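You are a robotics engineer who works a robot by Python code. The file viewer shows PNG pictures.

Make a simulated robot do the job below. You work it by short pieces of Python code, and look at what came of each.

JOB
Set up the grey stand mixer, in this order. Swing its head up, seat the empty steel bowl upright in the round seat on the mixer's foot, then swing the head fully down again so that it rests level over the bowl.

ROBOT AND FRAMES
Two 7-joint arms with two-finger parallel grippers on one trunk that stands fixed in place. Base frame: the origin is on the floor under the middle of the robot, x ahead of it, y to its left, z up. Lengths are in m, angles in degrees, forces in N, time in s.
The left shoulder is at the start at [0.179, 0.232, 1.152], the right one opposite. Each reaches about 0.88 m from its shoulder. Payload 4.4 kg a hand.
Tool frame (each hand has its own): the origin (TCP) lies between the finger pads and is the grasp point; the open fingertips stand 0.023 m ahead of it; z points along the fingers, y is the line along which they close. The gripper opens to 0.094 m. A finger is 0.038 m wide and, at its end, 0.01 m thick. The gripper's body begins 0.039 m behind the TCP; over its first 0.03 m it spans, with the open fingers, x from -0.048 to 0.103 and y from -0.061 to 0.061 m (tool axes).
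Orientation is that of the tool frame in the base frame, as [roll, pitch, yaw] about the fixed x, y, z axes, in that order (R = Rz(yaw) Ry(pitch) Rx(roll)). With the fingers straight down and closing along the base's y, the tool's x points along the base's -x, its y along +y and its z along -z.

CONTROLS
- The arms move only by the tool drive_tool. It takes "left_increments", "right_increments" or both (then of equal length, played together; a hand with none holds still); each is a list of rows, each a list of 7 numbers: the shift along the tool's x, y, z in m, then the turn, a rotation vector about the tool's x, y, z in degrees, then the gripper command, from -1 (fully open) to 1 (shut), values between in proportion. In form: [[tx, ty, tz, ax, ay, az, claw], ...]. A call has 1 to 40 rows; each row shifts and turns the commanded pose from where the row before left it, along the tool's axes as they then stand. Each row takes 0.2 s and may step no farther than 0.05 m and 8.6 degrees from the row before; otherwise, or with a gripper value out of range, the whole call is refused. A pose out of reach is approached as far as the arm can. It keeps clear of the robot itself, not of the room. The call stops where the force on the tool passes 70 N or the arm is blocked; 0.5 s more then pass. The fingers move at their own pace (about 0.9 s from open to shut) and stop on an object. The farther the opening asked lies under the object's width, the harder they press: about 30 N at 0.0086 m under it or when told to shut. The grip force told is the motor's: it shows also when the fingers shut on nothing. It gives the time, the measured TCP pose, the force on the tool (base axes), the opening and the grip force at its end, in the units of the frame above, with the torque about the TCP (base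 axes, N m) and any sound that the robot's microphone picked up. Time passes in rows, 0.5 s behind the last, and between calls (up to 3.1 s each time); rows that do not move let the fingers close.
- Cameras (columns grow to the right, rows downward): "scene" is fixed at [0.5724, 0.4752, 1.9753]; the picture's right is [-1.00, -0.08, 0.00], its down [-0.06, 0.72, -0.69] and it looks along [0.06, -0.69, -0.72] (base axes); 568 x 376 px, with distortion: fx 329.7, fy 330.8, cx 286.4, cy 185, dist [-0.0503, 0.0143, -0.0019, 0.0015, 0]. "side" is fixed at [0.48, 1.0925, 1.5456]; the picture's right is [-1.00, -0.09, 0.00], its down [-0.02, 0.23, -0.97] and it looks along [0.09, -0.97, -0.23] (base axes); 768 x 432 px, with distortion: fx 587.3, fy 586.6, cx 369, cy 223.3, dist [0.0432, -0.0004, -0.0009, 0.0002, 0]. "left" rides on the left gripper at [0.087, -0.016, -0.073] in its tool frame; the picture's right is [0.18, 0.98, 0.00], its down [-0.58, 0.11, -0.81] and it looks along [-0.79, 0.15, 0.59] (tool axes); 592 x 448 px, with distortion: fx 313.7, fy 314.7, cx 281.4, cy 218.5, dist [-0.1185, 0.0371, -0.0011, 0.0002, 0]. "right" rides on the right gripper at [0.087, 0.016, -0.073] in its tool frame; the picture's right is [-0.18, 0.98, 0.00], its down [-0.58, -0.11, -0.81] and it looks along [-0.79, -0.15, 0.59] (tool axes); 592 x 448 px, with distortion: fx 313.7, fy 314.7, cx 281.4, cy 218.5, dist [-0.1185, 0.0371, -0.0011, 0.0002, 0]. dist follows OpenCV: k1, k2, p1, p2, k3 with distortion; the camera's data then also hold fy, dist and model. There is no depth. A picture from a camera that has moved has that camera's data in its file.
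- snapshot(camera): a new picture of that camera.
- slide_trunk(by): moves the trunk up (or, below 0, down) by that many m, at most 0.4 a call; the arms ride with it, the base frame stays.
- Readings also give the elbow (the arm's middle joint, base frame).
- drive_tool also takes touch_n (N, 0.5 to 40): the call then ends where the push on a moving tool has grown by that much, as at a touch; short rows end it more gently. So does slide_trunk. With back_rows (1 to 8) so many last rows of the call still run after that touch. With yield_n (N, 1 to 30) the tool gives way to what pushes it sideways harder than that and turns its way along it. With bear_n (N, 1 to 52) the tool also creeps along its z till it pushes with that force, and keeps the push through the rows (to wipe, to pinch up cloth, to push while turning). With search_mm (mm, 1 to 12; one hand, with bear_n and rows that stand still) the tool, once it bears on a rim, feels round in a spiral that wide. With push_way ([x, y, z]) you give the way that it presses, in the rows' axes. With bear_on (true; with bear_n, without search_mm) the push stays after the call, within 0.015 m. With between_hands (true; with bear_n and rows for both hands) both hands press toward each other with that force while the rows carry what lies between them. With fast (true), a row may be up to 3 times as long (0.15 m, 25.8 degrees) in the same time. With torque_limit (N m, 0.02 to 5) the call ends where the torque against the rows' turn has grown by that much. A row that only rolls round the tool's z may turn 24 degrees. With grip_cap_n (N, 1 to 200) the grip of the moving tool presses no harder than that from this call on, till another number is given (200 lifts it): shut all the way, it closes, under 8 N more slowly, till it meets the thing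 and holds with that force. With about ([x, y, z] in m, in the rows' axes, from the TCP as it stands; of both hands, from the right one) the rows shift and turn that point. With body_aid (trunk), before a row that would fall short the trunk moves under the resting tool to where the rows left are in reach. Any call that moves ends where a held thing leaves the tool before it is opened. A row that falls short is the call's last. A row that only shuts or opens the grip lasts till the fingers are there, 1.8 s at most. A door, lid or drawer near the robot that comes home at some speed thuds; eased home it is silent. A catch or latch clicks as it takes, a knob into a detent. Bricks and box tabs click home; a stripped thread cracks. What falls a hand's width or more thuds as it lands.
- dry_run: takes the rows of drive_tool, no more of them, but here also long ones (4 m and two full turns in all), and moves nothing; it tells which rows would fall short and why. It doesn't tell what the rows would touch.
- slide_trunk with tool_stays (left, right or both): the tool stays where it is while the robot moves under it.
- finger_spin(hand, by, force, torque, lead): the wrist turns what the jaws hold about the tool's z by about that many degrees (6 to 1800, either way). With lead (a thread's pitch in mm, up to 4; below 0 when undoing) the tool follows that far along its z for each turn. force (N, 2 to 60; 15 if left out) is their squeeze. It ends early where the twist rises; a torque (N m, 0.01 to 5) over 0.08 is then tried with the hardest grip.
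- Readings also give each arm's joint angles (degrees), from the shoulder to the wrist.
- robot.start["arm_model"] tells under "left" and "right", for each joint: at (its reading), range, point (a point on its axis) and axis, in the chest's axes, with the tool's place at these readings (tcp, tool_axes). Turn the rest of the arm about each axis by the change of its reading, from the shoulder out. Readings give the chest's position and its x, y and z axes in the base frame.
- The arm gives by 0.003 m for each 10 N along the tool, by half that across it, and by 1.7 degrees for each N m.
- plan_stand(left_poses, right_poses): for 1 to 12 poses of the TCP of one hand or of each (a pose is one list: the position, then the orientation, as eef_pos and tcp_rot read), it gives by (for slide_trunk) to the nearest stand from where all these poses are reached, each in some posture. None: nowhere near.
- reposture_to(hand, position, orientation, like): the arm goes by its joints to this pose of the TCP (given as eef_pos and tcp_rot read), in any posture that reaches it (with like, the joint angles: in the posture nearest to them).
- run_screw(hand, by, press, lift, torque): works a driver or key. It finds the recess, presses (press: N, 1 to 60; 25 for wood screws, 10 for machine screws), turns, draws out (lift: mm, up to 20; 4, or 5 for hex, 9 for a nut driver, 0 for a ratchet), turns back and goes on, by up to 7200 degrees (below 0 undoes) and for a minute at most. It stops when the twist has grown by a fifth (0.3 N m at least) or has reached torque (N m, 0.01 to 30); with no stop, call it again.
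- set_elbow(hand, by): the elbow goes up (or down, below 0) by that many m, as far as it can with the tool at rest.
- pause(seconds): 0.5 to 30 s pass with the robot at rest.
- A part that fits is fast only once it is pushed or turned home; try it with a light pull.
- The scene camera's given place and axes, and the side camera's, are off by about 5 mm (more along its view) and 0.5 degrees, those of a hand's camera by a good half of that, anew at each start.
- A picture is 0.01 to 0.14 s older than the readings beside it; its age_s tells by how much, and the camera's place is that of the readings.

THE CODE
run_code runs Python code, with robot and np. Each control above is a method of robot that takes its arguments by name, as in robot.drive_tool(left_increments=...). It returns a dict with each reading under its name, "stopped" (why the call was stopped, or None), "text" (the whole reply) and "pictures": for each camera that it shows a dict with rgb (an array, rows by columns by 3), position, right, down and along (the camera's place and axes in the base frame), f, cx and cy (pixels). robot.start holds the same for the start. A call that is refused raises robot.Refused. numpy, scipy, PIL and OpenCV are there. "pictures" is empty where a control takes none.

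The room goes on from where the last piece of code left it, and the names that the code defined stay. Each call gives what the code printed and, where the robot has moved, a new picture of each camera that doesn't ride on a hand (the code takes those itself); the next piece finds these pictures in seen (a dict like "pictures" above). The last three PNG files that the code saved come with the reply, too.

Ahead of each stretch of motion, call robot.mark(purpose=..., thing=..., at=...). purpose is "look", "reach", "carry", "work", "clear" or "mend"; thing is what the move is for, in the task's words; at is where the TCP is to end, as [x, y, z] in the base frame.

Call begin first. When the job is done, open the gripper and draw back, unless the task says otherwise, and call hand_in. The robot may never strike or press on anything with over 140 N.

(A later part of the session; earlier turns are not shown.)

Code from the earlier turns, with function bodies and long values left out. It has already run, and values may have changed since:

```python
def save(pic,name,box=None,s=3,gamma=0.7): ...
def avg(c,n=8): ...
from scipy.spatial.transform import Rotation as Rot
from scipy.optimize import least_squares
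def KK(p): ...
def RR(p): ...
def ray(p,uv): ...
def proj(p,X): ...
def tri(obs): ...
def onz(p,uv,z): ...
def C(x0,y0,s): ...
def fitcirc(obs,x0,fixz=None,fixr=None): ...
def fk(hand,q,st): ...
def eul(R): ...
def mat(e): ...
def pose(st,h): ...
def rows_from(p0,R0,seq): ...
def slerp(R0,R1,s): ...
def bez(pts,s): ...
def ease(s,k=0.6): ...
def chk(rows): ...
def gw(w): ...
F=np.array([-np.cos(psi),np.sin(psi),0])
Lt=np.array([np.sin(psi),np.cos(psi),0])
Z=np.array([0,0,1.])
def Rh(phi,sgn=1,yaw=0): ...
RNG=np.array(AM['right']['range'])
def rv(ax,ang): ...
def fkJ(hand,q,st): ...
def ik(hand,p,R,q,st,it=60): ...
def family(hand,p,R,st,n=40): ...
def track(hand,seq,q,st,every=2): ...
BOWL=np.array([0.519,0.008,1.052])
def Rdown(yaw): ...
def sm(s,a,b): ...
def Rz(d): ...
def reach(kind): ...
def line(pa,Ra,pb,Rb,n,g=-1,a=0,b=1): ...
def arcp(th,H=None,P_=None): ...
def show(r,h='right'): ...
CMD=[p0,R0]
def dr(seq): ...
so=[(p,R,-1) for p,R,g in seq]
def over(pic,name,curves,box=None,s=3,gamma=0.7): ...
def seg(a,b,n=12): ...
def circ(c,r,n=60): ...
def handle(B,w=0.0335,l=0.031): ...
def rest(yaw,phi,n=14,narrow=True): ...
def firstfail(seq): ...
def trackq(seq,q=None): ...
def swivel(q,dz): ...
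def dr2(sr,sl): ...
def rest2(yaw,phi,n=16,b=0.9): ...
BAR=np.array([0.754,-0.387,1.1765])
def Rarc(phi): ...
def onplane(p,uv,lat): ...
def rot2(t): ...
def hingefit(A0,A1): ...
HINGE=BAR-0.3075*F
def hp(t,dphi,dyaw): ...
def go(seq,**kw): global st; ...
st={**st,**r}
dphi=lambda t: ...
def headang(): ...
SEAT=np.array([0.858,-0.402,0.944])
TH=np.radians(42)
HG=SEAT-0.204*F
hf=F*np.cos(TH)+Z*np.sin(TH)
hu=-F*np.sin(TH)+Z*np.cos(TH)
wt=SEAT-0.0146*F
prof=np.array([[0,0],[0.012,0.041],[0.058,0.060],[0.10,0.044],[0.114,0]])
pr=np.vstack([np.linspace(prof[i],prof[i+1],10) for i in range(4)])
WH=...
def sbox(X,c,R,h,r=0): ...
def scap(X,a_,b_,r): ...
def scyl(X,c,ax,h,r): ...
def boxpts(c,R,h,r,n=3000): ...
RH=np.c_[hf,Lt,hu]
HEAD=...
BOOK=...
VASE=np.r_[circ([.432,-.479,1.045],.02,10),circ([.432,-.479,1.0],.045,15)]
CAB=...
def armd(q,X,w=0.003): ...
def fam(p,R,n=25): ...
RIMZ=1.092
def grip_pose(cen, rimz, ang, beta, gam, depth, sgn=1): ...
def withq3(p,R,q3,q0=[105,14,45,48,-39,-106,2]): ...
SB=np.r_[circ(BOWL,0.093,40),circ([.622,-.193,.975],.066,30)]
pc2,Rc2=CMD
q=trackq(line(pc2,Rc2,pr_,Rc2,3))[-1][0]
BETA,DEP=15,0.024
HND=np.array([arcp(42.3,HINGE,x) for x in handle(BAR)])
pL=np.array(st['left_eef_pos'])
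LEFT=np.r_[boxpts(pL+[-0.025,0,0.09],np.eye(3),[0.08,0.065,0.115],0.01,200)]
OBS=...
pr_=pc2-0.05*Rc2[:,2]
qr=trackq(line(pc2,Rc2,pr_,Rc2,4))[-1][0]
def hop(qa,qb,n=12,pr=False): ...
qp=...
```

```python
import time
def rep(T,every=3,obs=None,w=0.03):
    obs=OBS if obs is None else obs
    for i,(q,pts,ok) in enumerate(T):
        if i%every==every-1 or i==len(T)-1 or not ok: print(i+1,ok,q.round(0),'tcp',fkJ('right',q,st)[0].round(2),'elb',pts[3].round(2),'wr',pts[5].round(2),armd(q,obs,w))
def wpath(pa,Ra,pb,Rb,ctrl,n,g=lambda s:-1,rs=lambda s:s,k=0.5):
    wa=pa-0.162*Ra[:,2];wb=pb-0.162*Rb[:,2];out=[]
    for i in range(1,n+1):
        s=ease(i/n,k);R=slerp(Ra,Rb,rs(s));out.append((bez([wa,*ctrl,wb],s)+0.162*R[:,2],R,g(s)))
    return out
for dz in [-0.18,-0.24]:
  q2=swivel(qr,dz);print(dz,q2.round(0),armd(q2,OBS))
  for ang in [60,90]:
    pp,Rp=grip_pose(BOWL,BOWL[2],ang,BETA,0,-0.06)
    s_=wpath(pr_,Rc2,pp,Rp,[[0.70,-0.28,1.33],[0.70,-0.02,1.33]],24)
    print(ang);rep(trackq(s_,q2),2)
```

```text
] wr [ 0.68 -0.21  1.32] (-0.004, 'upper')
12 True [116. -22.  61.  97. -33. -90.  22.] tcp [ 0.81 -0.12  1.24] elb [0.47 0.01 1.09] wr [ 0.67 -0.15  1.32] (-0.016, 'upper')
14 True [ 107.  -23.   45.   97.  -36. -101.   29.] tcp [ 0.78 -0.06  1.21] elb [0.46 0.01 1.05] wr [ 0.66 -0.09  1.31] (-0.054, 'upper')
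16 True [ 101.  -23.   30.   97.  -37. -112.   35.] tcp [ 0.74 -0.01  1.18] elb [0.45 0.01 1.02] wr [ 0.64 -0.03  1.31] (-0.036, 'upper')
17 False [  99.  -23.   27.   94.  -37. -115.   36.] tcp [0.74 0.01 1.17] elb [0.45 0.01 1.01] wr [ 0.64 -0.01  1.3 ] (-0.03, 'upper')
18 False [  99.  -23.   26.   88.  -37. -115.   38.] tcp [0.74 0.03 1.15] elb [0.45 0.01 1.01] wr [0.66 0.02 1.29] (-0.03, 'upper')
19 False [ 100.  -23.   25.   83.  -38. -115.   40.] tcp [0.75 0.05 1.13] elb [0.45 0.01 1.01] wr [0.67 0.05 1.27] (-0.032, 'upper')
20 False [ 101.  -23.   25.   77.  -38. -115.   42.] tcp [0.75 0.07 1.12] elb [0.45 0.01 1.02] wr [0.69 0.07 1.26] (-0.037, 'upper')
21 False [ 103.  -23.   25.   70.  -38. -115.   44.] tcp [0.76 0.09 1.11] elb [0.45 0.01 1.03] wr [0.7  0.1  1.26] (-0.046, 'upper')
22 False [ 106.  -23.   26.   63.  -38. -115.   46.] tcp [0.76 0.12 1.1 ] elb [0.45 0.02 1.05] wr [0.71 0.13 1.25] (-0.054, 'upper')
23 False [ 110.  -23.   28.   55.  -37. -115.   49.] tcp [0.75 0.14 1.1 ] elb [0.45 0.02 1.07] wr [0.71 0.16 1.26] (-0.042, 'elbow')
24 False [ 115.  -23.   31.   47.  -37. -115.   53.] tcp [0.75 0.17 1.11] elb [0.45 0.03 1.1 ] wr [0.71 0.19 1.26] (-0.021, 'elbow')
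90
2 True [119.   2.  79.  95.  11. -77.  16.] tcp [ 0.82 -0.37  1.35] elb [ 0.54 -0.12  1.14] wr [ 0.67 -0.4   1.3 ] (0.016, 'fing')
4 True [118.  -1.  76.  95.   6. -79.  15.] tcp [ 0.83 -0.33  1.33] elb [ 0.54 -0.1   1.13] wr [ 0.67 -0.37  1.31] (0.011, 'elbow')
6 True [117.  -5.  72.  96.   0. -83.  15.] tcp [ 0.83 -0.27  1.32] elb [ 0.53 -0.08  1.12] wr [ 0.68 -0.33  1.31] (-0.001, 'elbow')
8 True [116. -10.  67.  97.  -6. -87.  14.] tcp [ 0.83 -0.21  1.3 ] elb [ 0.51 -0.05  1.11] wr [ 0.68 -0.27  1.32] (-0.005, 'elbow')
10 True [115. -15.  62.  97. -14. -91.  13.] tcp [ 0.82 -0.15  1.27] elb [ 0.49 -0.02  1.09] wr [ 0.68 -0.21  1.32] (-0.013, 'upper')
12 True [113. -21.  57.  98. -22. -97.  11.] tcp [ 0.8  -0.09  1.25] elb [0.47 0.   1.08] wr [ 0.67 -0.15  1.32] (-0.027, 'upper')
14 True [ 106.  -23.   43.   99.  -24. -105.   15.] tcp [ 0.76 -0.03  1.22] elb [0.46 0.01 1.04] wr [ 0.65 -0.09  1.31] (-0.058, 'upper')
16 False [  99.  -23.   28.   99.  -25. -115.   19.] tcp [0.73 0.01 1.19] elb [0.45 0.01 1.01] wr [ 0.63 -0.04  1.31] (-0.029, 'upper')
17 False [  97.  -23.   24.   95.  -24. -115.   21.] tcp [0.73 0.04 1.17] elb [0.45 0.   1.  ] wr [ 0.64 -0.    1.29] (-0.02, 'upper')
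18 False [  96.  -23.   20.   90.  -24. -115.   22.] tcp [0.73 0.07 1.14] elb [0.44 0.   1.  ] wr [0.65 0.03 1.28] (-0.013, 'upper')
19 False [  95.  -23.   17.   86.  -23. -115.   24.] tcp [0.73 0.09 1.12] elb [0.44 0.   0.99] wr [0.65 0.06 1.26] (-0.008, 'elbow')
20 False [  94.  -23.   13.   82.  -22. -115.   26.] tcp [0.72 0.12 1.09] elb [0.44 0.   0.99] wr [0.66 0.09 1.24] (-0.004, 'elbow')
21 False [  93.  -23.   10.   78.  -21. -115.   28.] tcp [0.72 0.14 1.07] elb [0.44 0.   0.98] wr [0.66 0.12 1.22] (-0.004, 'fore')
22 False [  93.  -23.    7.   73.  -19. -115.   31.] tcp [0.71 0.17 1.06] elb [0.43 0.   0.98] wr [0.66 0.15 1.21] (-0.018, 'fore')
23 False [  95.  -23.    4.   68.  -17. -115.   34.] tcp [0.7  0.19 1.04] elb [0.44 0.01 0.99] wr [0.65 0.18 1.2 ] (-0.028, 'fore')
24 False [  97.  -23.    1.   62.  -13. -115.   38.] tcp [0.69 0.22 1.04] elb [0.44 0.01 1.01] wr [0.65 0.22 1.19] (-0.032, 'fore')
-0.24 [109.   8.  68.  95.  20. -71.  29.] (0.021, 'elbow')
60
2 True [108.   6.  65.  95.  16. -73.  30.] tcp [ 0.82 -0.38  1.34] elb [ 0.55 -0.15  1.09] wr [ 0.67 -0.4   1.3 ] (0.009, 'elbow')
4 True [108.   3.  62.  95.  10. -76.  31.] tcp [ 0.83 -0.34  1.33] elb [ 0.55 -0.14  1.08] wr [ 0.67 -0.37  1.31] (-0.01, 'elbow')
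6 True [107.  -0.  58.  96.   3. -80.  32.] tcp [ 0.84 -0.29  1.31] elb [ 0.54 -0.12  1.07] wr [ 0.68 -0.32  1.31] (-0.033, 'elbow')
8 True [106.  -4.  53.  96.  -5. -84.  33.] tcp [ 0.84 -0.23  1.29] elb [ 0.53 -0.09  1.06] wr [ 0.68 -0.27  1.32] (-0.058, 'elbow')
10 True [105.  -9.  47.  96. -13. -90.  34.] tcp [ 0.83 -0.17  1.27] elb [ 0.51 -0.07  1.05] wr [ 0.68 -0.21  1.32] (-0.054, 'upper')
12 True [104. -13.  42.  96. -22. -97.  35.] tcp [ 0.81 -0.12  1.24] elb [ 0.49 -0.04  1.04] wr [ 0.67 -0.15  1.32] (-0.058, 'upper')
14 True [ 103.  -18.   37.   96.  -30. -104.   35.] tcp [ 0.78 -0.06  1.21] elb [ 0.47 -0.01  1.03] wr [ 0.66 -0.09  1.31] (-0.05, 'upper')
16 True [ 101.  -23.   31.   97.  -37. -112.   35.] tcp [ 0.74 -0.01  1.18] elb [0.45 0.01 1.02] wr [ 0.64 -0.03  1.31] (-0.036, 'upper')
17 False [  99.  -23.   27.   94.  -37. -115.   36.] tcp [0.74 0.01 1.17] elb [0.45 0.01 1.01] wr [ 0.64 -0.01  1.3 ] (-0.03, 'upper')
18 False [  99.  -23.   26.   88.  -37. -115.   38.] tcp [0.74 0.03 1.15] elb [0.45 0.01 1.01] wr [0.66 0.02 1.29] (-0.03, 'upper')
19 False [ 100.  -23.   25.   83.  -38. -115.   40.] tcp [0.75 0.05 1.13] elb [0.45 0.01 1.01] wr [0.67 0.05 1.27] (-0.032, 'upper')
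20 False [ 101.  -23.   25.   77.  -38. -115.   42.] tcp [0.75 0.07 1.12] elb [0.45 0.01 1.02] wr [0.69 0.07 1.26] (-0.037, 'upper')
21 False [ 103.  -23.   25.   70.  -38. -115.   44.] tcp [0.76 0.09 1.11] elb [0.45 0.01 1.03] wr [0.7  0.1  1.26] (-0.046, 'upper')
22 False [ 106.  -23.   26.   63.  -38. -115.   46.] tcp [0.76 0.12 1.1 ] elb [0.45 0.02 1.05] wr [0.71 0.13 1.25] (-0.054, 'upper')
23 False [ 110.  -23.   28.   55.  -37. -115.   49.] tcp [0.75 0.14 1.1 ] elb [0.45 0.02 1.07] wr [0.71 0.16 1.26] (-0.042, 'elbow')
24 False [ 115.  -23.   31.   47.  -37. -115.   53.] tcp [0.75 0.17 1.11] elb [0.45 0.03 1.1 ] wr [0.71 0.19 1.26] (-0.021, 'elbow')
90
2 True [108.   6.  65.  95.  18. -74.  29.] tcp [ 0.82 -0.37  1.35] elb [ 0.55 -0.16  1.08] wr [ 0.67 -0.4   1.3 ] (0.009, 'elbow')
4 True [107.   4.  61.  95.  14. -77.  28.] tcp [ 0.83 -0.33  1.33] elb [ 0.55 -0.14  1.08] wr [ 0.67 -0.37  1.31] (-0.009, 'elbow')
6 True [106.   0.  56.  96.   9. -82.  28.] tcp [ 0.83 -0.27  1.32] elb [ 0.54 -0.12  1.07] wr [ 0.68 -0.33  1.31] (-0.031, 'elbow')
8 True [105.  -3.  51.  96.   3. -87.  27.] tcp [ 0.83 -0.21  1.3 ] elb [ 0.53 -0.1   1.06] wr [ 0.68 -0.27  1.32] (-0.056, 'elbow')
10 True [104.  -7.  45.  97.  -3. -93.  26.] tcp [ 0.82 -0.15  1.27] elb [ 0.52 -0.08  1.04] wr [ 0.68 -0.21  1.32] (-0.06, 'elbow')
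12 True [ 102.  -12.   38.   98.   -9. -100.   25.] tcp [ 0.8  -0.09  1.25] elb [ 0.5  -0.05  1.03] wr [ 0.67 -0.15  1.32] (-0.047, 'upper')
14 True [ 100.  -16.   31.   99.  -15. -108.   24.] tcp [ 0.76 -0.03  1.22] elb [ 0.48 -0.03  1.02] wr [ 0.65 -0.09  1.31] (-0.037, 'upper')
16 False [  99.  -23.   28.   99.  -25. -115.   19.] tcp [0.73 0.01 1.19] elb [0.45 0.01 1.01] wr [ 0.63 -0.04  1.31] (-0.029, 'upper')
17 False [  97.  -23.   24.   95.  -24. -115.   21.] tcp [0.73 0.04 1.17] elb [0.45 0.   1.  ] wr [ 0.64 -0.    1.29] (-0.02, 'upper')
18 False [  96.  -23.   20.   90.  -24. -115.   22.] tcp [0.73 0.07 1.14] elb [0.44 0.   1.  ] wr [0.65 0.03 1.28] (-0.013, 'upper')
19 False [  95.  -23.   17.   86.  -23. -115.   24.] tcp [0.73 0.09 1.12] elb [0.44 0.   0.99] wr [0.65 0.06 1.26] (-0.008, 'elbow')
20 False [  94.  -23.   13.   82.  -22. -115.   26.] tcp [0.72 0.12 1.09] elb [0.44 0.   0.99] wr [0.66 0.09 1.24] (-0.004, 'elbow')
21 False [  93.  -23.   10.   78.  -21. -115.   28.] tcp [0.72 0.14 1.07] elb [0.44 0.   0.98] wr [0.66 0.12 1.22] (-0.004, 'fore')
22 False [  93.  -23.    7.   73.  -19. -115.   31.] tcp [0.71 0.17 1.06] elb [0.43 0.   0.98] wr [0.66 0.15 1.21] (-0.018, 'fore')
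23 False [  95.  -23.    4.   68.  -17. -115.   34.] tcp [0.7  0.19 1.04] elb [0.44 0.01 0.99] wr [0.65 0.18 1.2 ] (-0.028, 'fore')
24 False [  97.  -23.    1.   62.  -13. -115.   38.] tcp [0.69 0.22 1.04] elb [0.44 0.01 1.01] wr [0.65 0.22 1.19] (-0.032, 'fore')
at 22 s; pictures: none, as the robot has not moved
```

```python
from scipy.optimize import minimize
OB2=np.r_[CAB[(CAB[:,1]>-.5)&(CAB[:,0]>.5)&(CAB[:,0]<.92)&(CAB[:,1]<.1)][::2],HEAD[HEAD[:,2]>1.27][::15],WH[::40],HND[::2],SB,LEFT[LEFT[:,2]<1.5],VASE[::2],[[.601,.215,1.09],[.58,.2,1.08],[.57,.19,1.04]]]
def hopc(qa,qb,n):
    Q=np.linspace(qa,qb,n+1);Pp=np.array([fkJ('right',q,st)[0] for q in Q]);cl=np.array([armd2(q) for q in Q[1:]])
    return cl,scap(Pp,Pp[0],Pp[-1],0).max(),np.linalg.norm(np.diff(Pp,axis=0),axis=1).sum(),min(Pp[0,2],Pp[-1,2])-Pp[:,2].min()
def armd2(q,X=None,w=0.02):
    X=OB2 if X is None else X
    p,R,J,pts=fkJ('right',q,st);axs=J[3:].T;W=pts[5];fd=pts[4]-W;fd/=np.linalg.norm(fd);z=R[:,2]
    return min(sbox(X,p-0.066*z+0.038*R[:,0],R,[0.07,0.043,0.028],0.004).min(),sbox(X,p-0.008*z,R,[0.019,w/2+0.013,0.031]).min(),scap(X,p-0.1*z,W,0.045).min(),scap(X,W+0.075*fd,W+0.125*fd,0.064).min(),scap(X,W+0.15*fd,pts[3],0.05).min(),np.linalg.norm(X-pts[3],axis=1).min()-0.072,scap(X,pts[2],pts[3],0.06).min())
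t0=time.time();best={}
for ang in [60,90]:
    pp,Rp=grip_pose(BOWL,BOWL[2],ang,BETA,0,-0.06)
    qp,ok=withq3(pp,Rp,-58,[120,30,-70,108,100,-90,100])
    def cost(qm):
        c1,d1,l1,s1=hopc(qr,qm,8);c2,d2,l2,s2=hopc(qm,qp,8)
        return l1+l2+3000*(np.maximum(0,0.033-np.r_[c1,c2[:-1]])**2).sum()+200*(max(0,d1-.16)**2+max(0,d2-.16)**2+max(0,s1-.03)**2+max(0,s2-.03)**2)+0.0006*(np.linalg.norm(qm-qr)+np.linalg.norm(qm-qp))
    s=minimize(lambda x:cost(x*30),np.array([108,15,35,75,0,-80,30.])/30,method='L-BFGS-B',bounds=[(a_/30,b_/30) for a_,b_ in [(60,160),(10,100),(-140,140),(20,140),(-160,160),(-112,-10),(-160,160)]],options=dict(maxfun=700,eps=1e-4))
    best[ang]=(s.x*30,qp);print(ang,s.fun,time.time()-t0);hop(qr,s.x*30,8,True);hop(s.x*30,qp,8,True)
```

```text
60 12.993176276989342 6.958404302597046
[149.  11. 119.  94.  -6. -77. -19.] tcp [ 0.811 -0.407  1.351] elb [ 0.49 -0.12  1.33] wr [ 0.66 -0.43  1.29] (0.021, 'fing')
[144.  11. 109.  92.  -5. -78. -12.] tcp [ 0.809 -0.427  1.37 ] elb [ 0.51 -0.13  1.3 ] wr [ 0.66 -0.45  1.32] (0.025, 'fing')
[138.  10.  98.  89.  -4. -79.  -6.] tcp [ 0.811 -0.43   1.387] elb [ 0.53 -0.14  1.27] wr [ 0.66 -0.45  1.34] (0.014, 'fing')
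[132.  10.  88.  87.  -4. -79.  -0.] tcp [ 0.818 -0.418  1.398] elb [ 0.54 -0.15  1.24] wr [ 0.66 -0.45  1.36] (0.002, 'body')
[126.  10.  77.  84.  -3. -80.   6.] tcp [ 0.832 -0.392  1.4  ] elb [ 0.55 -0.15  1.2 ] wr [ 0.67 -0.42  1.38] (-0.002, 'body')
[120.  10.  67.  82.  -2. -81.  12.] tcp [ 0.851 -0.356  1.389] elb [ 0.55 -0.16  1.17] wr [ 0.69 -0.39  1.39] (-0.004, 'fing')
[114.  10.  56.  79.  -1. -81.  18.] tcp [ 0.873 -0.312  1.363] elb [ 0.56 -0.17  1.14] wr [ 0.72 -0.35  1.38] (0.015, 'fing')
[108.  10.  46.  77.  -1. -82.  24.] tcp [ 0.895 -0.264  1.32 ] elb [ 0.56 -0.17  1.1 ] wr [ 0.74 -0.3   1.36] (0.031, 'elbow')
[102.  10.  35.  74.   0. -83.  30.] tcp [ 0.913 -0.216  1.259] elb [ 0.55 -0.18  1.06] wr [ 0.77 -0.25  1.32] (0.017, 'elbow')
[102.  10.  35.  74.   0. -83.  30.] tcp [ 0.913 -0.216  1.259] elb [ 0.55 -0.18  1.06] wr [ 0.77 -0.25  1.32] (0.017, 'elbow')
[104.  12.  24.  78.  11. -87.  42.] tcp [ 0.876 -0.147  1.322] elb [ 0.55 -0.18  1.08] wr [ 0.73 -0.2   1.38] (0.033, 'elbow')
[106.  15.  12.  81.  21. -91.  54.] tcp [ 0.829 -0.073  1.357] elb [ 0.56 -0.19  1.1 ] wr [ 0.7  -0.15  1.41] (0.043, 'elbow')
[108.  17.   0.  85.  32. -95.  66.] tcp [ 0.777 -0.003  1.363] elb [ 0.56 -0.19  1.11] wr [ 0.66 -0.09  1.43] (0.054, 'elbow')
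[110.  19. -11.  88.  43. -99.  78.] tcp [0.724 0.057 1.341] elb [ 0.56 -0.2   1.13] wr [ 0.62 -0.03  1.43] (0.062, 'wrist')
[ 112.   21.  -23.   92.   53. -103.   90.] tcp [0.675 0.098 1.296] elb [ 0.56 -0.2   1.14] wr [0.59 0.02 1.41] (0.04, 'wrist')
[ 113.   24.  -35.   95.   64. -107.  102.] tcp [0.631 0.117 1.237] elb [ 0.56 -0.21  1.15] wr [0.56 0.06 1.37] (0.063, 'wrist')
[ 115.   26.  -46.   99.   75. -111.  115.] tcp [0.595 0.113 1.173] elb [ 0.56 -0.22  1.16] wr [0.54 0.09 1.32] (0.089, 'fing')
[ 117.   28.  -58.  102.   85. -115.  127.] tcp [0.564 0.086 1.112] elb [ 0.56 -0.22  1.17] wr [0.53 0.11 1.27] (0.033, 'fing')
90 6.310286590329364 15.106503248214722
[149.  11. 119.  94.  -6. -77. -19.] tcp [ 0.811 -0.407  1.351] elb [ 0.49 -0.12  1.33] wr [ 0.66 -0.43  1.29] (0.021, 'fing')
[143.  11. 110.  91.  -2. -82. -11.] tcp [ 0.807 -0.422  1.372] elb [ 0.51 -0.14  1.3 ] wr [ 0.66 -0.45  1.31] (0.023, 'fing')
[137.  12. 101.  88.   2. -86.  -3.] tcp [ 0.806 -0.421  1.387] elb [ 0.53 -0.15  1.27] wr [ 0.66 -0.46  1.33] (0.015, 'fing')
[131.  12.  91.  85.   6. -90.   4.] tcp [ 0.811 -0.405  1.393] elb [ 0.54 -0.16  1.24] wr [ 0.67 -0.47  1.34] (0.01, 'fing')
[125.  13.  82.  82.  10. -95.  12.] tcp [ 0.82  -0.379  1.387] elb [ 0.55 -0.17  1.2 ] wr [ 0.68 -0.46  1.35] (0.01, 'fing')
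[119.  14.  72.  79.  14. -99.  20.] tcp [ 0.832 -0.344  1.366] elb [ 0.56 -0.19  1.17] wr [ 0.7  -0.44  1.36] (0.02, 'fing')
[ 113.   14.   63.   76.   18. -103.   27.] tcp [ 0.845 -0.306  1.329] elb [ 0.56 -0.2   1.14] wr [ 0.73 -0.41  1.35] (0.033, 'body')
[ 107.   15.   53.   73.   22. -108.   35.] tcp [ 0.855 -0.269  1.276] elb [ 0.56 -0.21  1.1 ] wr [ 0.75 -0.38  1.33] (0.037, 'bulge')
[ 101.   16.   44.   70.   26. -112.   42.] tcp [ 0.859 -0.235  1.209] elb [ 0.56 -0.22  1.06] wr [ 0.78 -0.35  1.29] (0.016, 'bulge')
[ 101.   16.   44.   70.   26. -112.   42.] tcp [ 0.859 -0.235  1.209] elb [ 0.56 -0.22  1.06] wr [ 0.78 -0.35  1.29] (0.016, 'bulge')
[ 103.   17.   31.   75.   33. -112.   50.] tcp [ 0.83  -0.182  1.28 ] elb [ 0.56 -0.22  1.08] wr [ 0.75 -0.29  1.37] (0.036, 'elbow')
[ 106.   19.   18.   80.   41. -111.   58.] tcp [ 0.79  -0.119  1.327] elb [ 0.56 -0.22  1.1 ] wr [ 0.71 -0.23  1.42] (0.054, 'elbow')
[ 108.   21.    6.   85.   49. -111.   66.] tcp [ 0.742 -0.05   1.347] elb [ 0.56 -0.22  1.12] wr [ 0.66 -0.15  1.44] (0.07, 'elbow')
[ 110.   22.   -7.   90.   56. -110.   74.] tcp [0.691 0.014 1.339] elb [ 0.56 -0.22  1.13] wr [ 0.62 -0.08  1.45] (0.062, 'wrist')
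[ 112.   24.  -20.   95.   64. -110.   82.] tcp [0.64  0.067 1.305] elb [ 0.56 -0.22  1.15] wr [ 0.57 -0.02  1.43] (0.014, 'wrist')
[ 114.   26.  -33.  101.   71. -109.   90.] tcp [0.594 0.101 1.251] elb [ 0.56 -0.22  1.16] wr [0.53 0.04 1.39] (0.034, 'wrist')
[ 116.   27.  -45.  106.   79. -109.   98.] tcp [0.554 0.112 1.183] elb [ 0.56 -0.22  1.17] wr [0.5  0.08 1.33] (0.08, 'wrist')
[ 118.   29.  -58.  111.   86. -109.  105.] tcp [0.519 0.098 1.112] elb [ 0.56 -0.23  1.18] wr [0.48 0.1  1.27] (0.033, 'fing')
at 22 s; pictures: none, as the robot has not moved
```

```python
t0=time.time()
bnd=[(a_/30,b_/30) for a_,b_ in [(60,148),(9,100),(-140,140),(20,140),(-160,160),(-112,-10),(-160,160)]]
ang=75
pp,Rp=grip_pose(BOWL,BOWL[2],ang,BETA,0,-0.06)
qp,ok=withq3(pp,Rp,-62,[120,30,-70,108,100,-90,100]);print(qp)
def cost3(x):
    qs=[qr,x[:7]*30,x[7:]*30,qp];tot=0
    for qa,qb in zip(qs[:-1],qs[1:]):
        c1,d1,l1,s1=hopc(qa,qb,6)
        tot+=l1+2000*(np.maximum(0,0.033-c1)**2).sum()+200*(max(0,d1-.16)**2+max(0,s1-.03)**2)+0.002*np.linalg.norm(qb-qa)
    return tot
sols=[]
for x0 in [[135,12,105,70,0,-95,0,106,18,15,65,10,-95,50],[120,12,75,70,10,-85,20,106,22,-10,70,40,-100,70]]:
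    s=minimize(cost3,np.array(x0)/30.,method='L-BFGS-B',bounds=bnd*2,options=dict(maxfun=1500,eps=1e-4));sols.append(s);print(s.fun,time.time()-t0)
s=min(sols,key=lambda s:s.fun);qs=[qr,s.x[:7]*30,s.x[7:]*30,qp]
for qa,qb in zip(qs[:-1],qs[1:]): print(hop(qa,qb,6,True)[1:3])
```

```text
[ 120.8834   30.1795  -62.      106.4446   88.2465 -107.8412  116.2803]
1.405691665582781 19.80040717124939
1.3551535716577865 39.13966989517212
[149.  11. 119.  94.  -6. -77. -19.] tcp [ 0.811 -0.407  1.351] elb [ 0.49 -0.12  1.33] wr [ 0.66 -0.43  1.29] (0.021, 'fing')
[142.  11. 109.  93.  -1. -83. -11.] tcp [ 0.8   -0.425  1.362] elb [ 0.52 -0.13  1.29] wr [ 0.65 -0.45  1.3 ] (0.033, 'fing')
[135.  10.  99.  92.   4. -89.  -4.] tcp [ 0.794 -0.422  1.369] elb [ 0.53 -0.14  1.25] wr [ 0.65 -0.47  1.31] (0.032, 'fing')
[128.  10.  88.  91.   8. -95.   3.] tcp [ 0.793 -0.402  1.369] elb [ 0.55 -0.15  1.21] wr [ 0.65 -0.46  1.32] (0.033, 'fing')
[ 120.   10.   78.   90.   13. -100.   11.] tcp [ 0.797 -0.369  1.356] elb [ 0.55 -0.16  1.17] wr [ 0.66 -0.45  1.33] (0.038, 'fing')
[ 113.   10.   68.   89.   18. -106.   18.] tcp [ 0.802 -0.326  1.327] elb [ 0.56 -0.17  1.12] wr [ 0.67 -0.43  1.33] (0.043, 'fing')
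[ 106.   10.   57.   88.   23. -112.   25.] tcp [ 0.807 -0.28   1.282] elb [ 0.55 -0.18  1.08] wr [ 0.7  -0.39  1.32] (0.033, 'elbow')
(np.float64(0.028918147948681812), np.float64(0.2058987322069542))
[ 106.   10.   57.   88.   23. -112.   25.] tcp [ 0.807 -0.28   1.282] elb [ 0.55 -0.18  1.08] wr [ 0.7  -0.39  1.32] (0.033, 'elbow')
[ 105.   12.   47.   88.   26. -112.   33.] tcp [ 0.795 -0.249  1.313] elb [ 0.56 -0.19  1.08] wr [ 0.69 -0.36  1.36] (0.035, 'elbow')
[ 104.   15.   37.   89.   30. -112.   40.] tcp [ 0.784 -0.212  1.332] elb [ 0.56 -0.21  1.08] wr [ 0.68 -0.32  1.39] (0.036, 'elbow')
[ 103.   17.   27.   89.   34. -112.   47.] tcp [ 0.773 -0.172  1.337] elb [ 0.56 -0.22  1.08] wr [ 0.67 -0.27  1.41] (0.036, 'elbow')
[ 103.   20.   17.   90.   38. -112.   55.] tcp [ 0.763 -0.13   1.329] elb [ 0.56 -0.23  1.08] wr [ 0.66 -0.23  1.41] (0.035, 'elbow')
[ 102.   22.    7.   90.   42. -112.   62.] tcp [ 0.755 -0.09   1.307] elb [ 0.56 -0.24  1.08] wr [ 0.66 -0.18  1.41] (0.034, 'elbow')
[ 101.   24.   -4.   91.   46. -112.   69.] tcp [ 0.747 -0.055  1.273] elb [ 0.56 -0.25  1.08] wr [ 0.66 -0.13  1.39] (0.033, 'elbow')
(np.float64(0.06013292550754468), np.float64(0.27009961107271346))
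[ 101.   24.   -4.   91.   46. -112.   69.] tcp [ 0.747 -0.055  1.273] elb [ 0.56 -0.25  1.08] wr [ 0.66 -0.13  1.39] (0.033, 'elbow')
[ 104.   25.  -13.   94.   53. -111.   77.] tcp [0.709 0.001 1.272] elb [ 0.56 -0.24  1.1 ] wr [ 0.63 -0.07  1.39] (0.053, 'elbow')
[ 108.   26.  -23.   96.   60. -111.   85.] tcp [0.669 0.047 1.257] elb [ 0.56 -0.24  1.12] wr [ 0.6  -0.02  1.39] (0.057, 'wrist')
[ 111.   27.  -33.   99.   67. -110.   93.] tcp [0.631 0.08  1.23 ] elb [ 0.56 -0.24  1.14] wr [0.57 0.03 1.37] (0.062, 'wrist')
[ 114.   28.  -43.  101.   74. -109.  101.] tcp [0.597 0.1   1.194] elb [ 0.56 -0.23  1.16] wr [0.54 0.06 1.34] (0.081, 'wrist')
[ 118.   29.  -52.  104.   81. -109.  108.] tcp [0.567 0.104 1.154] elb [ 0.56 -0.23  1.18] wr [0.52 0.09 1.31] (0.071, 'fing')
[ 121.   30.  -62.  106.   88. -108.  116.] tcp [0.542 0.095 1.112] elb [ 0.56 -0.23  1.2 ] wr [0.5  0.11 1.27] (0.033, 'fing')
(np.float64(0.06948848151947126), np.float64(0.34094106125520734))
at 22 s; pictures: none, as the robot has not moved
```

```python
def hopto(q):
    global st
    p,R,_,_=fkJ('right',q,st)
    r=robot.reposture_to(hand='right',position=list(map(float,p)),orientation=list(map(float,eul(R))),like=list(map(float,q)))
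    st={**st,**r};show(r);CMD[:]=pose(r,'right') if r['stopped'] else (p,R)
    err=np.abs(np.array(r['right_joint angles'])-q).max();print('   joint err',err.round(1))
    return (not r['stopped']) and err<6
s_=[(pc2-Rc2[:,2]*d_,Rc2,gw(0.018)) for d_ in (0.008,0.022,0.039,0.052)]
d=dr(s_);print(d)
if d.startswith('every'):
    r=go(s_)
    if np.linalg.norm(np.array(r['right_eef_pos'])-s_[-1][0])<0.006:
        robot.mark(purpose='reach',thing="the empty steel bowl",at=list(map(float,grip_pose(BOWL,BOWL[2],ang,BETA,0,DEP)[0])))
        for q in qs[1:]:
            if not hopto(q): break
PE=avg('right',4);over(PE,'r.png',[circ(BOWL,0.092,120)],None,2)
```

```text
every row is in reach
t 23.2 stop None pos [0.8079, -0.4064, 1.3525] rot [69.1, 4.1, 95.7] F [-0.2, -0.2, 0.3] T [-0.01, -0.02, 0.04] w 0.0178 0.0 
   q [151.6, 11.4, 121.5, 95.3, -7.3, -77.5, -20.8] elb [0.4866, -0.1252, 1.3424] chest [0.1413, -0.0003, 1.1237] {"right joints allow a turn about the tool's z of": [220.0, 0.0]}
Traceback (most recent call last):
  File "code46", line 16, in <module>
    if not hopto(q): break
           ~~~~~^^^
  File "code46", line 5, in hopto
    r=robot.reposture_to(hand='right',position=list(map(float,p)),orientation=list(map(float,eul(R))),like=list(map(float,q)))
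Refused: it found no way there; nothing moved
at 23 s; pictures: scene, side
```

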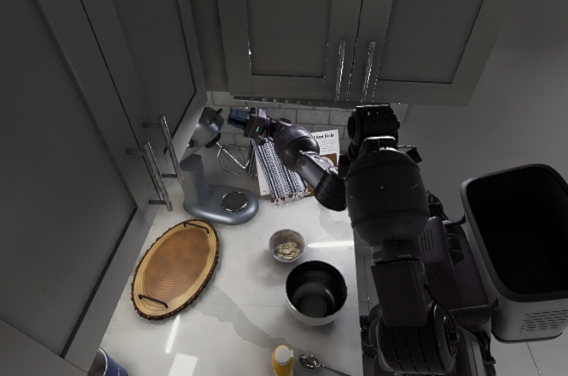

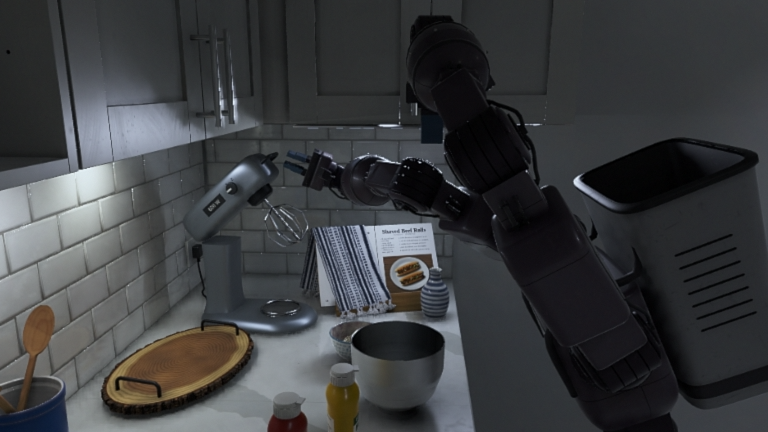

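```python
qn=np.array(st['right_joint angles']);pn,Rn_,_,_=fkJ('right',qn,st)
def jseq(qlist,n=13,g=gw(0.018),q0=None):
    q0=np.array(st['right_joint angles']) if q0 is None else q0;pn,Rn_,_,_=fkJ('right',q0,st);out=[]
    for q in qlist:
        for x in np.linspace(q0,q,n+1)[1:]:
            p,R,_,_=fkJ('right',x,st);out.append((p-pn+CMD[0],R@Rn_.T@CMD[1],g))
        q0=np.array(q,float)
    return out
for q7 in [-90,-60,-40,-20,0,20,40,60,90]:
    qa=qn.copy();qa[6]=q7;qa[1]+=10;qb=qa.copy();qb[5]=-114
    s_=jseq([qa,qb],16);k,why=firstfail(s_);T=trackq(s_);print(q7,k,why[:45],T[(k or len(T))-1][0].round(0))
for qt in [qs[1],[106,10,57,88,23,-80,25],[106,0,57,88,23,-70,25],[106,-15,57,88,23,-70,25]]:
    s_=jseq([qt],30);k,why=firstfail(s_);T=trackq(s_);print(k,why[:45],T[(k or len(T))-1][0].round(0))
```

```text
-90 None every row is in reach [ 133.   14.  101.   96.   20. -112.  -66.]
-60 None every row is in reach [ 142.   16.  110.   96.    9. -114.  -46.]
-40 None every row is in reach [ 147.   19.  116.   96.    1. -114.  -33.]
-20 None every row is in reach [ 152.   21.  122.   95.   -7. -114.  -20.]
0 None every row is in reach [ 156.   25.  127.   95.  -16. -113.   -7.]
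20 None every row is in reach [ 161.   29.  133.   95.  -24. -110.    6.]
40 None every row is in reach [ 165.   34.  138.   95.  -31. -107.   20.]
60 None every row is in reach [ 170.   39.  143.   95.  -39. -103.   34.]
90 None every row is in reach [ 170.   39.  144.   95.  -40. -103.   63.]
None every row is in reach [ 144.    6.  111.   88.  -36. -107.  -20.]
None every row is in reach [148.   7. 117.  88. -17. -83. -23.]
24 the arm would meet the robot's body [150.   5. 120.  89.  -8. -75. -25.]
13 the arm would meet the robot's body [151.   6. 120.  92.  -7. -74. -24.]
at 23 s; pictures: scene, side
```

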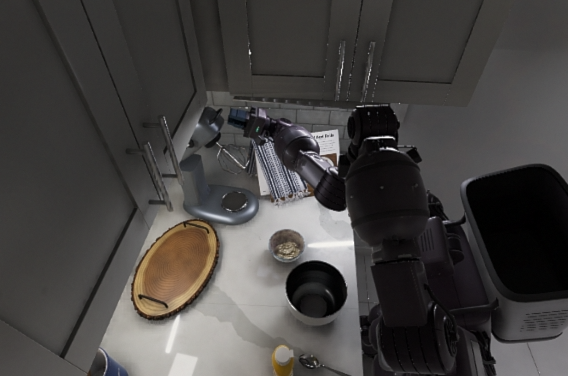

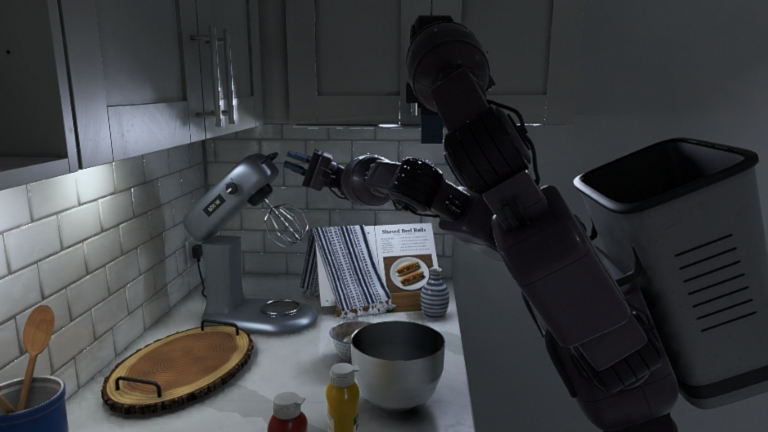

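```python
pa,Ra=CMD
for roll in [0,-50,-100,-150,-180,-200,-215]:
  for dz in [0,-0.12]:
    Rb=Ra@Rz(roll);n1=20
    s_=[(pa+np.array([0,-0.05,dz])*i/n1,Ra@Rz(roll*i/n1),1) for i in range(1,n1+1)]+line(pa+[0,-0.05,dz],Rb,pa+[0,0.2,dz],Rb,20,g=1)
    k,why=firstfail(s_);T=trackq(s_);q,pts,ok=T[(k or len(T))-1];print(roll,dz,k,why[:45],q.round(0),pts[3].round(2))
```

```text
0 0 27 the arm would meet the robot's body [153.   7. 123.  98.  -6. -75. -21.] [ 0.48 -0.1   1.34]
0 -0.12 31 the arm would meet the robot's body [148.  -0. 133. 106.   7. -81. -31.] [ 0.49 -0.06  1.29]
-50 0 27 the arm would meet the robot's body [140.   1. 106.  99.   2. -76. -55.] [ 0.51 -0.08  1.26]
-50 -0.12 31 the arm would meet the robot's body [135.  -9. 115. 106.  14. -78. -64.] [ 0.5  -0.03  1.2 ]
-100 0 27 the arm would meet the robot's body [126.  -1.  88.  99.   9. -74. -89.] [ 0.53 -0.09  1.18]
-100 -0.12 31 the arm would meet the robot's body [120. -13.  96. 107.  20. -73. -99.] [ 0.51 -0.03  1.11]
-150 0 27 the arm would meet the robot's body [ 112.    1.   71.   99.   16.  -71. -124.] [ 0.55 -0.12  1.1 ]
-150 -0.12 21 the arm would meet the robot's body [ 104.    5.   81.   98.   30.  -75. -135.] [ 0.55 -0.16  1.04]
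-180 0 18 the arm would meet the robot's body [ 109.   13.   70.   91.   23.  -73. -134.] [ 0.56 -0.2   1.1 ]
-180 -0.12 17 the arm would meet the robot's body [ 104.    6.   79.   97.   29.  -75. -135.] [ 0.55 -0.17  1.05]
-200 0 16 the arm would meet the robot's body [ 110.   12.   70.   92.   22.  -73. -133.] [ 0.56 -0.19  1.1 ]
-200 -0.12 16 the arm would meet the robot's body [ 103.    7.   76.   97.   29.  -74. -140.] [ 0.55 -0.17  1.04]
-215 0 15 the arm would meet the robot's body [ 109.   12.   70.   92.   22.  -73. -134.] [ 0.56 -0.19  1.1 ]
-215 -0.12 15 the arm would meet the robot's body [ 103.    7.   76.   97.   29.  -74. -140.] [ 0.55 -0.17  1.04]
at 23 s; pictures: scene, side
```

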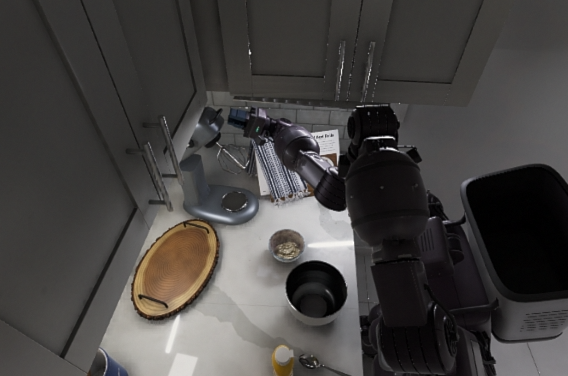

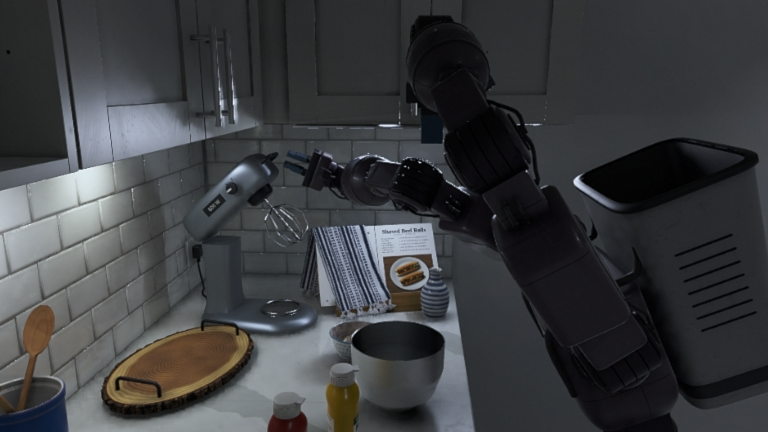

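```python
QH=np.array([robot.start['right_joint angles'],[152.6,13.6,112.1,116.7,-73.1,-98.1,-50.8],[149.7,7.2,132.7,116.5,-14.4,-85,-28],[152.8,7.2,129.6,113.5,-18.8,-80.6,-24.6],[149.1,11.5,120.7,89,-7.2,-72.1,-18.9],[146.8,15.3,119.9,76.7,-6.3,-64.8,-17.9],[148,12.6,119.4,83.8,-5.7,-69.1,-17.9],[151.6,11.4,121.5,95.3,-7.3,-77.5,-20.8]])
def ikw(p,R,q,Wt):
    q=np.array(q,float)
    for k in range(25):
        pp,RRr,J,pts=fkJ('right',q,st);e=np.r_[p-pp,Rot.from_matrix(R@RRr.T).as_rotvec()]
        if np.linalg.norm(e)<1e-5: return q,pts,True
        W=np.array(Wt,float)
        for _ in range(3):
            Jw=J*W;dq=np.degrees(W*(Jw.T@np.linalg.solve(Jw@Jw.T+1e-7*np.eye(6),e)))
            bad=((q<=RNG[:,0]+1e-6)&(dq<0))|((q>=RNG[:,1]-1e-6)&(dq>0))
            if not bad.any(): break
            W[bad]=0
        dq*=min(1,15/(np.abs(dq).max()+1e-9));q=np.clip(q+dq,RNG[:,0],RNG[:,1])
    return q,pts,False
def trackw(seq,q,Wt):
    out=[]
    for p,R,g in seq: q,pts,ok=ikw(p,R,q,Wt);out.append((q,pts,ok))
    return out
segs=[so[:13]]+[line(*fkJ('right',QH[i],st)[:2],*fkJ('right',QH[i+1],st)[:2],5) for i in range(1,7)]
def resid(lw): return np.array([trackw(segs[i],QH[i],np.exp(lw))[-1][0][2]-QH[i+1][2] for i in range(7)])
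for W_ in [[1]*7,[1,1,1,1,1,1,10],[1,1,1,1,10,10,10],[1,1,10,10,10,10,10],[1,1,2,2,4,4,8]]: print(W_,resid(np.log(W_)).round(1))
for q in QH:
    pts=fkJ('right',q,st)[3];s0,e,w=pts[1],pts[3],pts[5];ax=(w-s0)/np.linalg.norm(w-s0);u=Z-ax*ax[2];u/=np.linalg.norm(u);v=np.cross(u,ax);print(np.degrees(np.arctan2((e-s0)@v,(e-s0)@u)).round(1),e.round(3))
Sx=avg('scene',6);Dx=avg('side',6);pts=fkJ('right',st['right_joint angles'],st)[3]
cur=[seg(pts[0],pts[1],5),seg(pts[1],pts[3],20),np.array([st['chest position']])]
over(Sx,'a.png',cur,(290,90,520,376),4,0.4);over(Dx,'b.png',cur,(380,100,680,400),4,0.4)
```

```text
[1, 1, 1, 1, 1, 1, 1] [-7.8  7.   0.2  5.6  0.4  0.6 -2.2]
[1, 1, 1, 1, 1, 1, 10] [-0.9  4.8 -1.3  5.4  0.1  0.9 -1.9]
[1, 1, 1, 1, 10, 10, 10] [-13.   -5.6   0.2   4.6   0.3   0.6  -2.2]
[1, 1, 10, 10, 10, 10, 10] [-10.7   5.   -2.    0.7  -0.    0.5  -2.8]
[1, 1, 2, 2, 4, 4, 8] [-11.2   2.5  -1.3   2.4   0.1   0.6  -2.5]
77.4 [ 0.525 -0.215  1.308]
61.0 [ 0.485 -0.142  1.354]
56.3 [ 0.494 -0.101  1.316]
56.6 [ 0.481 -0.099  1.335]
63.0 [ 0.499 -0.131  1.327]
63.8 [ 0.51  -0.157  1.321]
64.3 [ 0.504 -0.139  1.323]
60.6 [ 0.489 -0.127  1.341]
at 23 s; pictures: a.png, b.png
```

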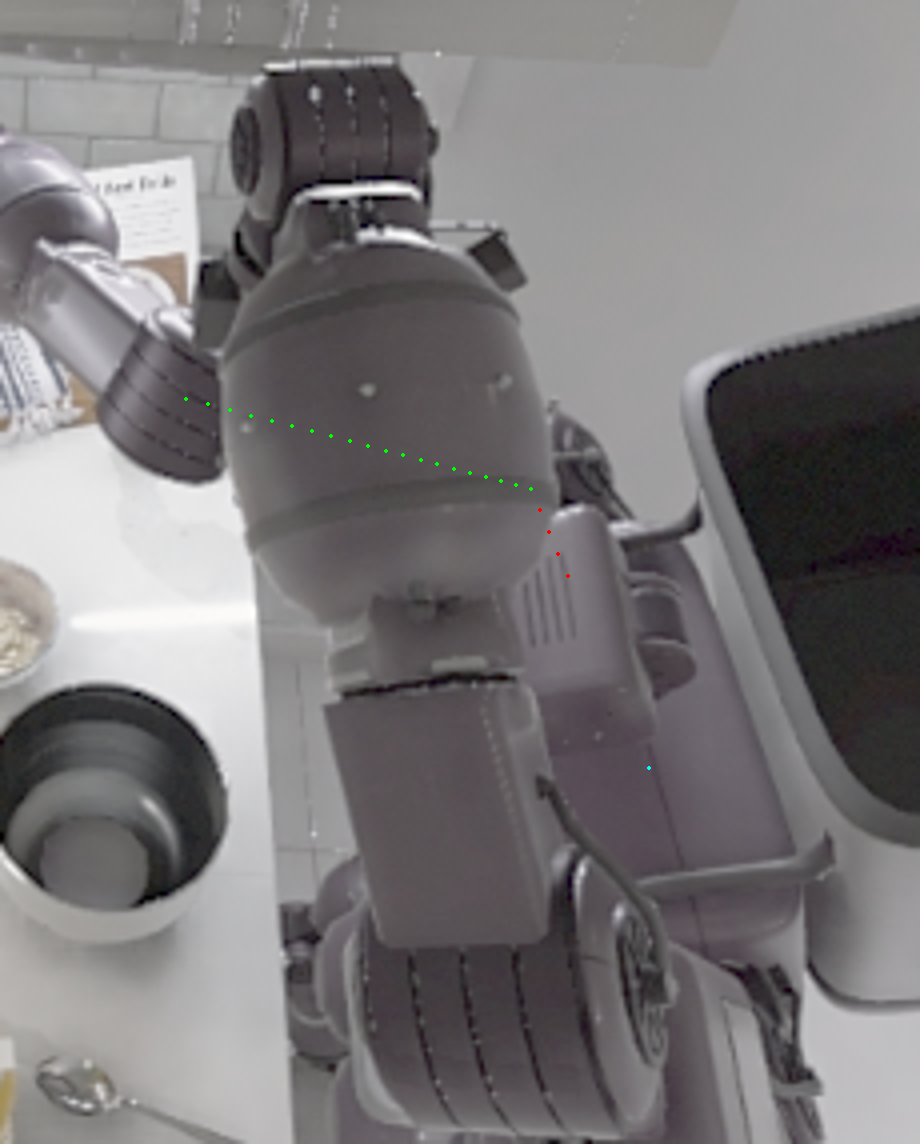

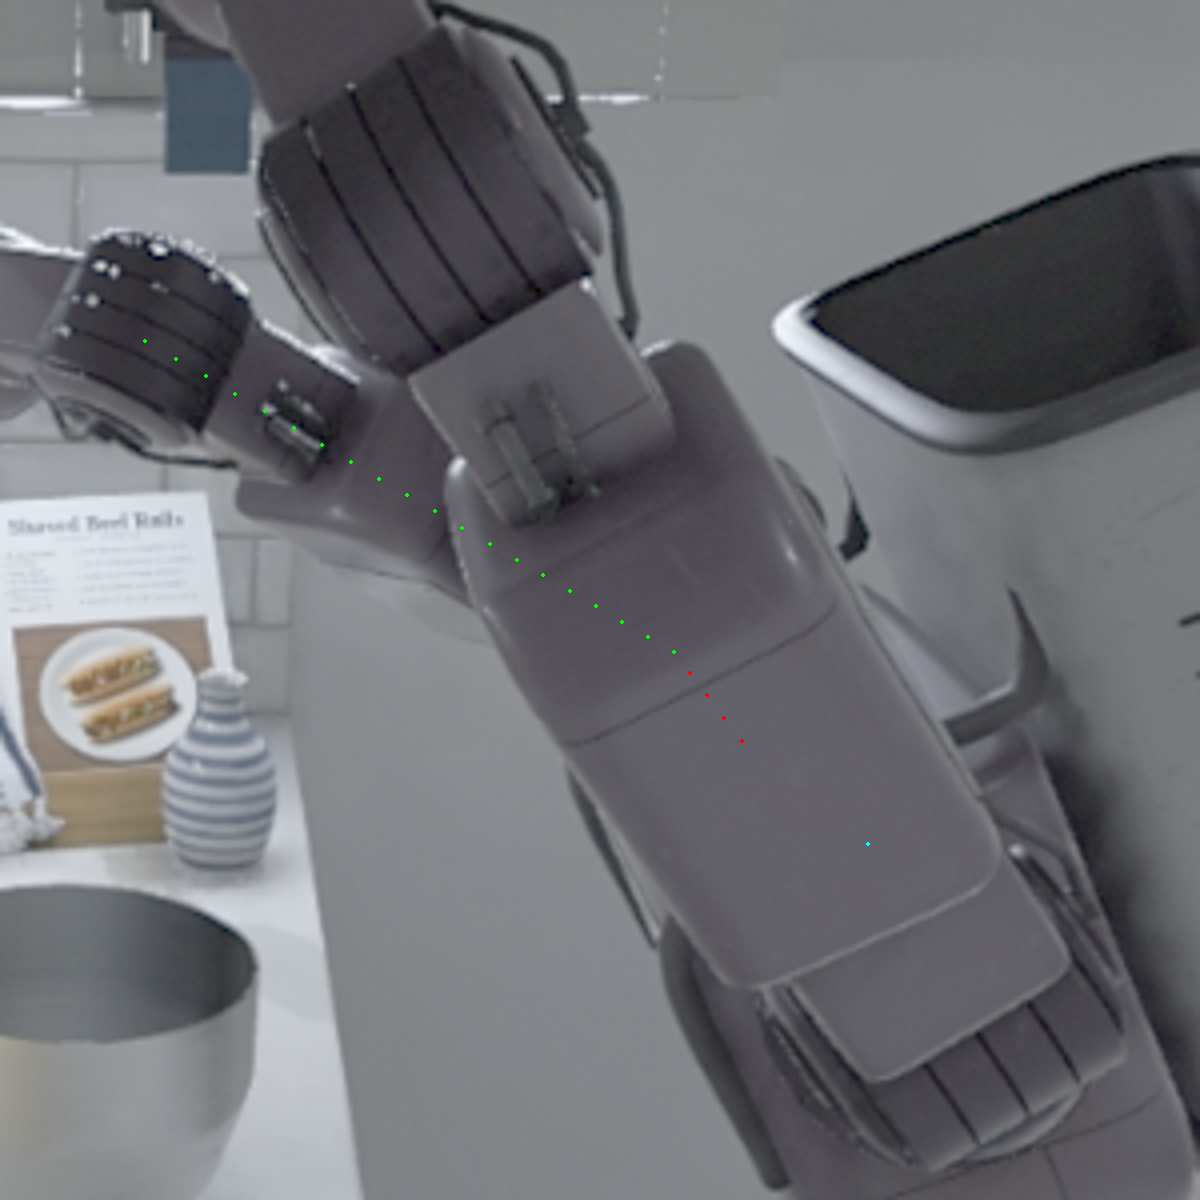

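```python
WT=[1,1,1,1,1,1,30]
qn=np.array(st['right_joint angles'])
for roll in [-155,-170,-190,-210,-230,-250,-270,-290,-310]:
    n1=14;off=np.array([0.0,-0.16,0])
    s_=[(pa+off*min(1,2*i/n1),Ra@Rz(roll*i/n1),1) for i in range(1,n1+1)]
    s_+=[(pa+off+[0,0.013*i,0],Ra@Rz(roll-1.0*i),1) for i in range(1,27)]
    k,why=firstfail(s_);T=trackw(s_,qn,WT);q,pts,ok=T[(k or len(T))-1];print(roll,k,why[:45],T[(k or len(T))-2][0].round(0),q.round(0),pts[3].round(2))
```

```text
-155 None every row is in reach [ 132.  -17.   91.  104.    5.  -64. -172.] [ 131.  -19.   89.  104.    5.  -62. -172.] [0.47 0.01 1.17]
-170 None every row is in reach [ 118.  -15.   72.  104.    7.  -62. -172.] [ 117.  -17.   70.  104.    7.  -61. -172.] [ 0.49 -0.01  1.1 ]
-190 None every row is in reach [ 102.   -7.   50.  103.   10.  -59. -172.] [ 102.   -8.   49.  103.    8.  -58. -172.] [ 0.51 -0.08  1.03]
-210 None every row is in reach [  91.    7.   30.  103.   11.  -56. -169.] [  91.    6.   29.  103.   10.  -55. -169.] [ 0.53 -0.17  0.98]
-230 None every row is in reach [  82.   38.    1.  102.   10.  -49. -145.] [  83.   37.   -0.  102.    8.  -49. -145.] [ 0.52 -0.37  1.  ]
-250 14 joint 7 at its end (1 is at the shoulder) [  75.   58.   24.   75.   69.  -38. -172.] [  67.   94.  -21.   74.  101.    1. -172.] [ 0.34 -0.58  1.12]
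-270 13 joint 7 at its end (1 is at the shoulder) [  75.   57.   26.   75.   68.  -39. -172.] [  67.   93.  -19.   74.   99.   -0. -172.] [ 0.34 -0.58  1.12]
-290 12 joint 7 at its end (1 is at the shoulder) [  78.   52.   31.   75.   63.  -45. -172.] [  67.   90.  -15.   74.   97.   -4. -172.] [ 0.35 -0.57  1.1 ]
-310 12 joint 7 at its end (1 is at the shoulder) [  68.   83.   -7.   74.   93.  -11. -172.] [  86.   96.  -43.   75.   68.    5. -151.] [ 0.33 -0.58  1.19]
at 23 s; pictures: scene, side
```

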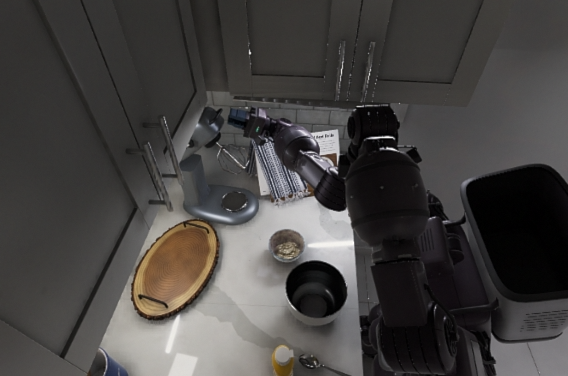

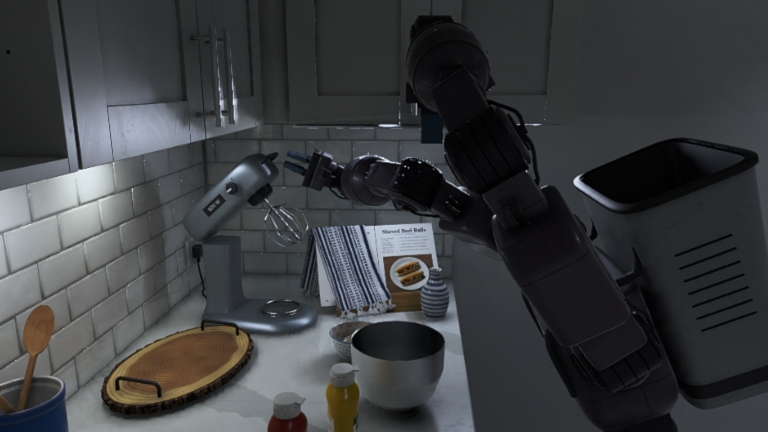

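```python
for oy in [-0.03,-0.05,-0.06,-0.07,-0.08,-0.09,-0.10,-0.12]:
    off=np.array([0,oy,0]);s_=line(pa,Ra,pa+off,Ra,4,g=1)+[(pa+off,Ra@Rz(-215*i/36),1) for i in range(1,37)]
    k,why=firstfail(s_)
    print(oy,k,why[:40],[tuple(withq3(pa+off,Ra,q3,[125,10,90,90,10,-75,10])[0][[0,1]].round(0).astype(int).tolist()) for q3 in (120,110,100,90,80,70,60,50)])
```

```text
-0.03 31 the arm would meet the robot's body [(150, 15), (142, 11), (134, 9), (126, 8), (118, 9), (110, 11), (102, 15), (94, 20)]
-0.05 31 the arm would meet the robot's body [(149, 18), (141, 14), (133, 12), (125, 11), (117, 12), (109, 14), (101, 18), (93, 23)]
-0.06 31 the arm would meet the robot's body [(149, 19), (141, 15), (133, 13), (125, 12), (117, 13), (109, 15), (101, 19), (93, 25)]
-0.07 32 the arm would meet the robot's body [(149, 21), (141, 17), (133, 14), (125, 14), (116, 14), (108, 17), (100, 21), (93, 26)]
-0.08 None every row is in reach [(149, 22), (141, 18), (132, 16), (124, 15), (116, 16), (108, 18), (100, 22), (92, 28)]
-0.09 None every row is in reach [(148, 23), (140, 20), (132, 17), (124, 16), (116, 17), (108, 20), (100, 23), (92, 29)]
-0.1 None every row is in reach [(148, 25), (140, 21), (132, 19), (124, 18), (115, 19), (107, 21), (99, 25), (92, 30)]
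-0.12 None every row is in reach [(147, 28), (139, 24), (131, 22), (123, 21), (115, 22), (107, 24), (99, 28), (91, 33)]
at 23 s; pictures: scene, side
```

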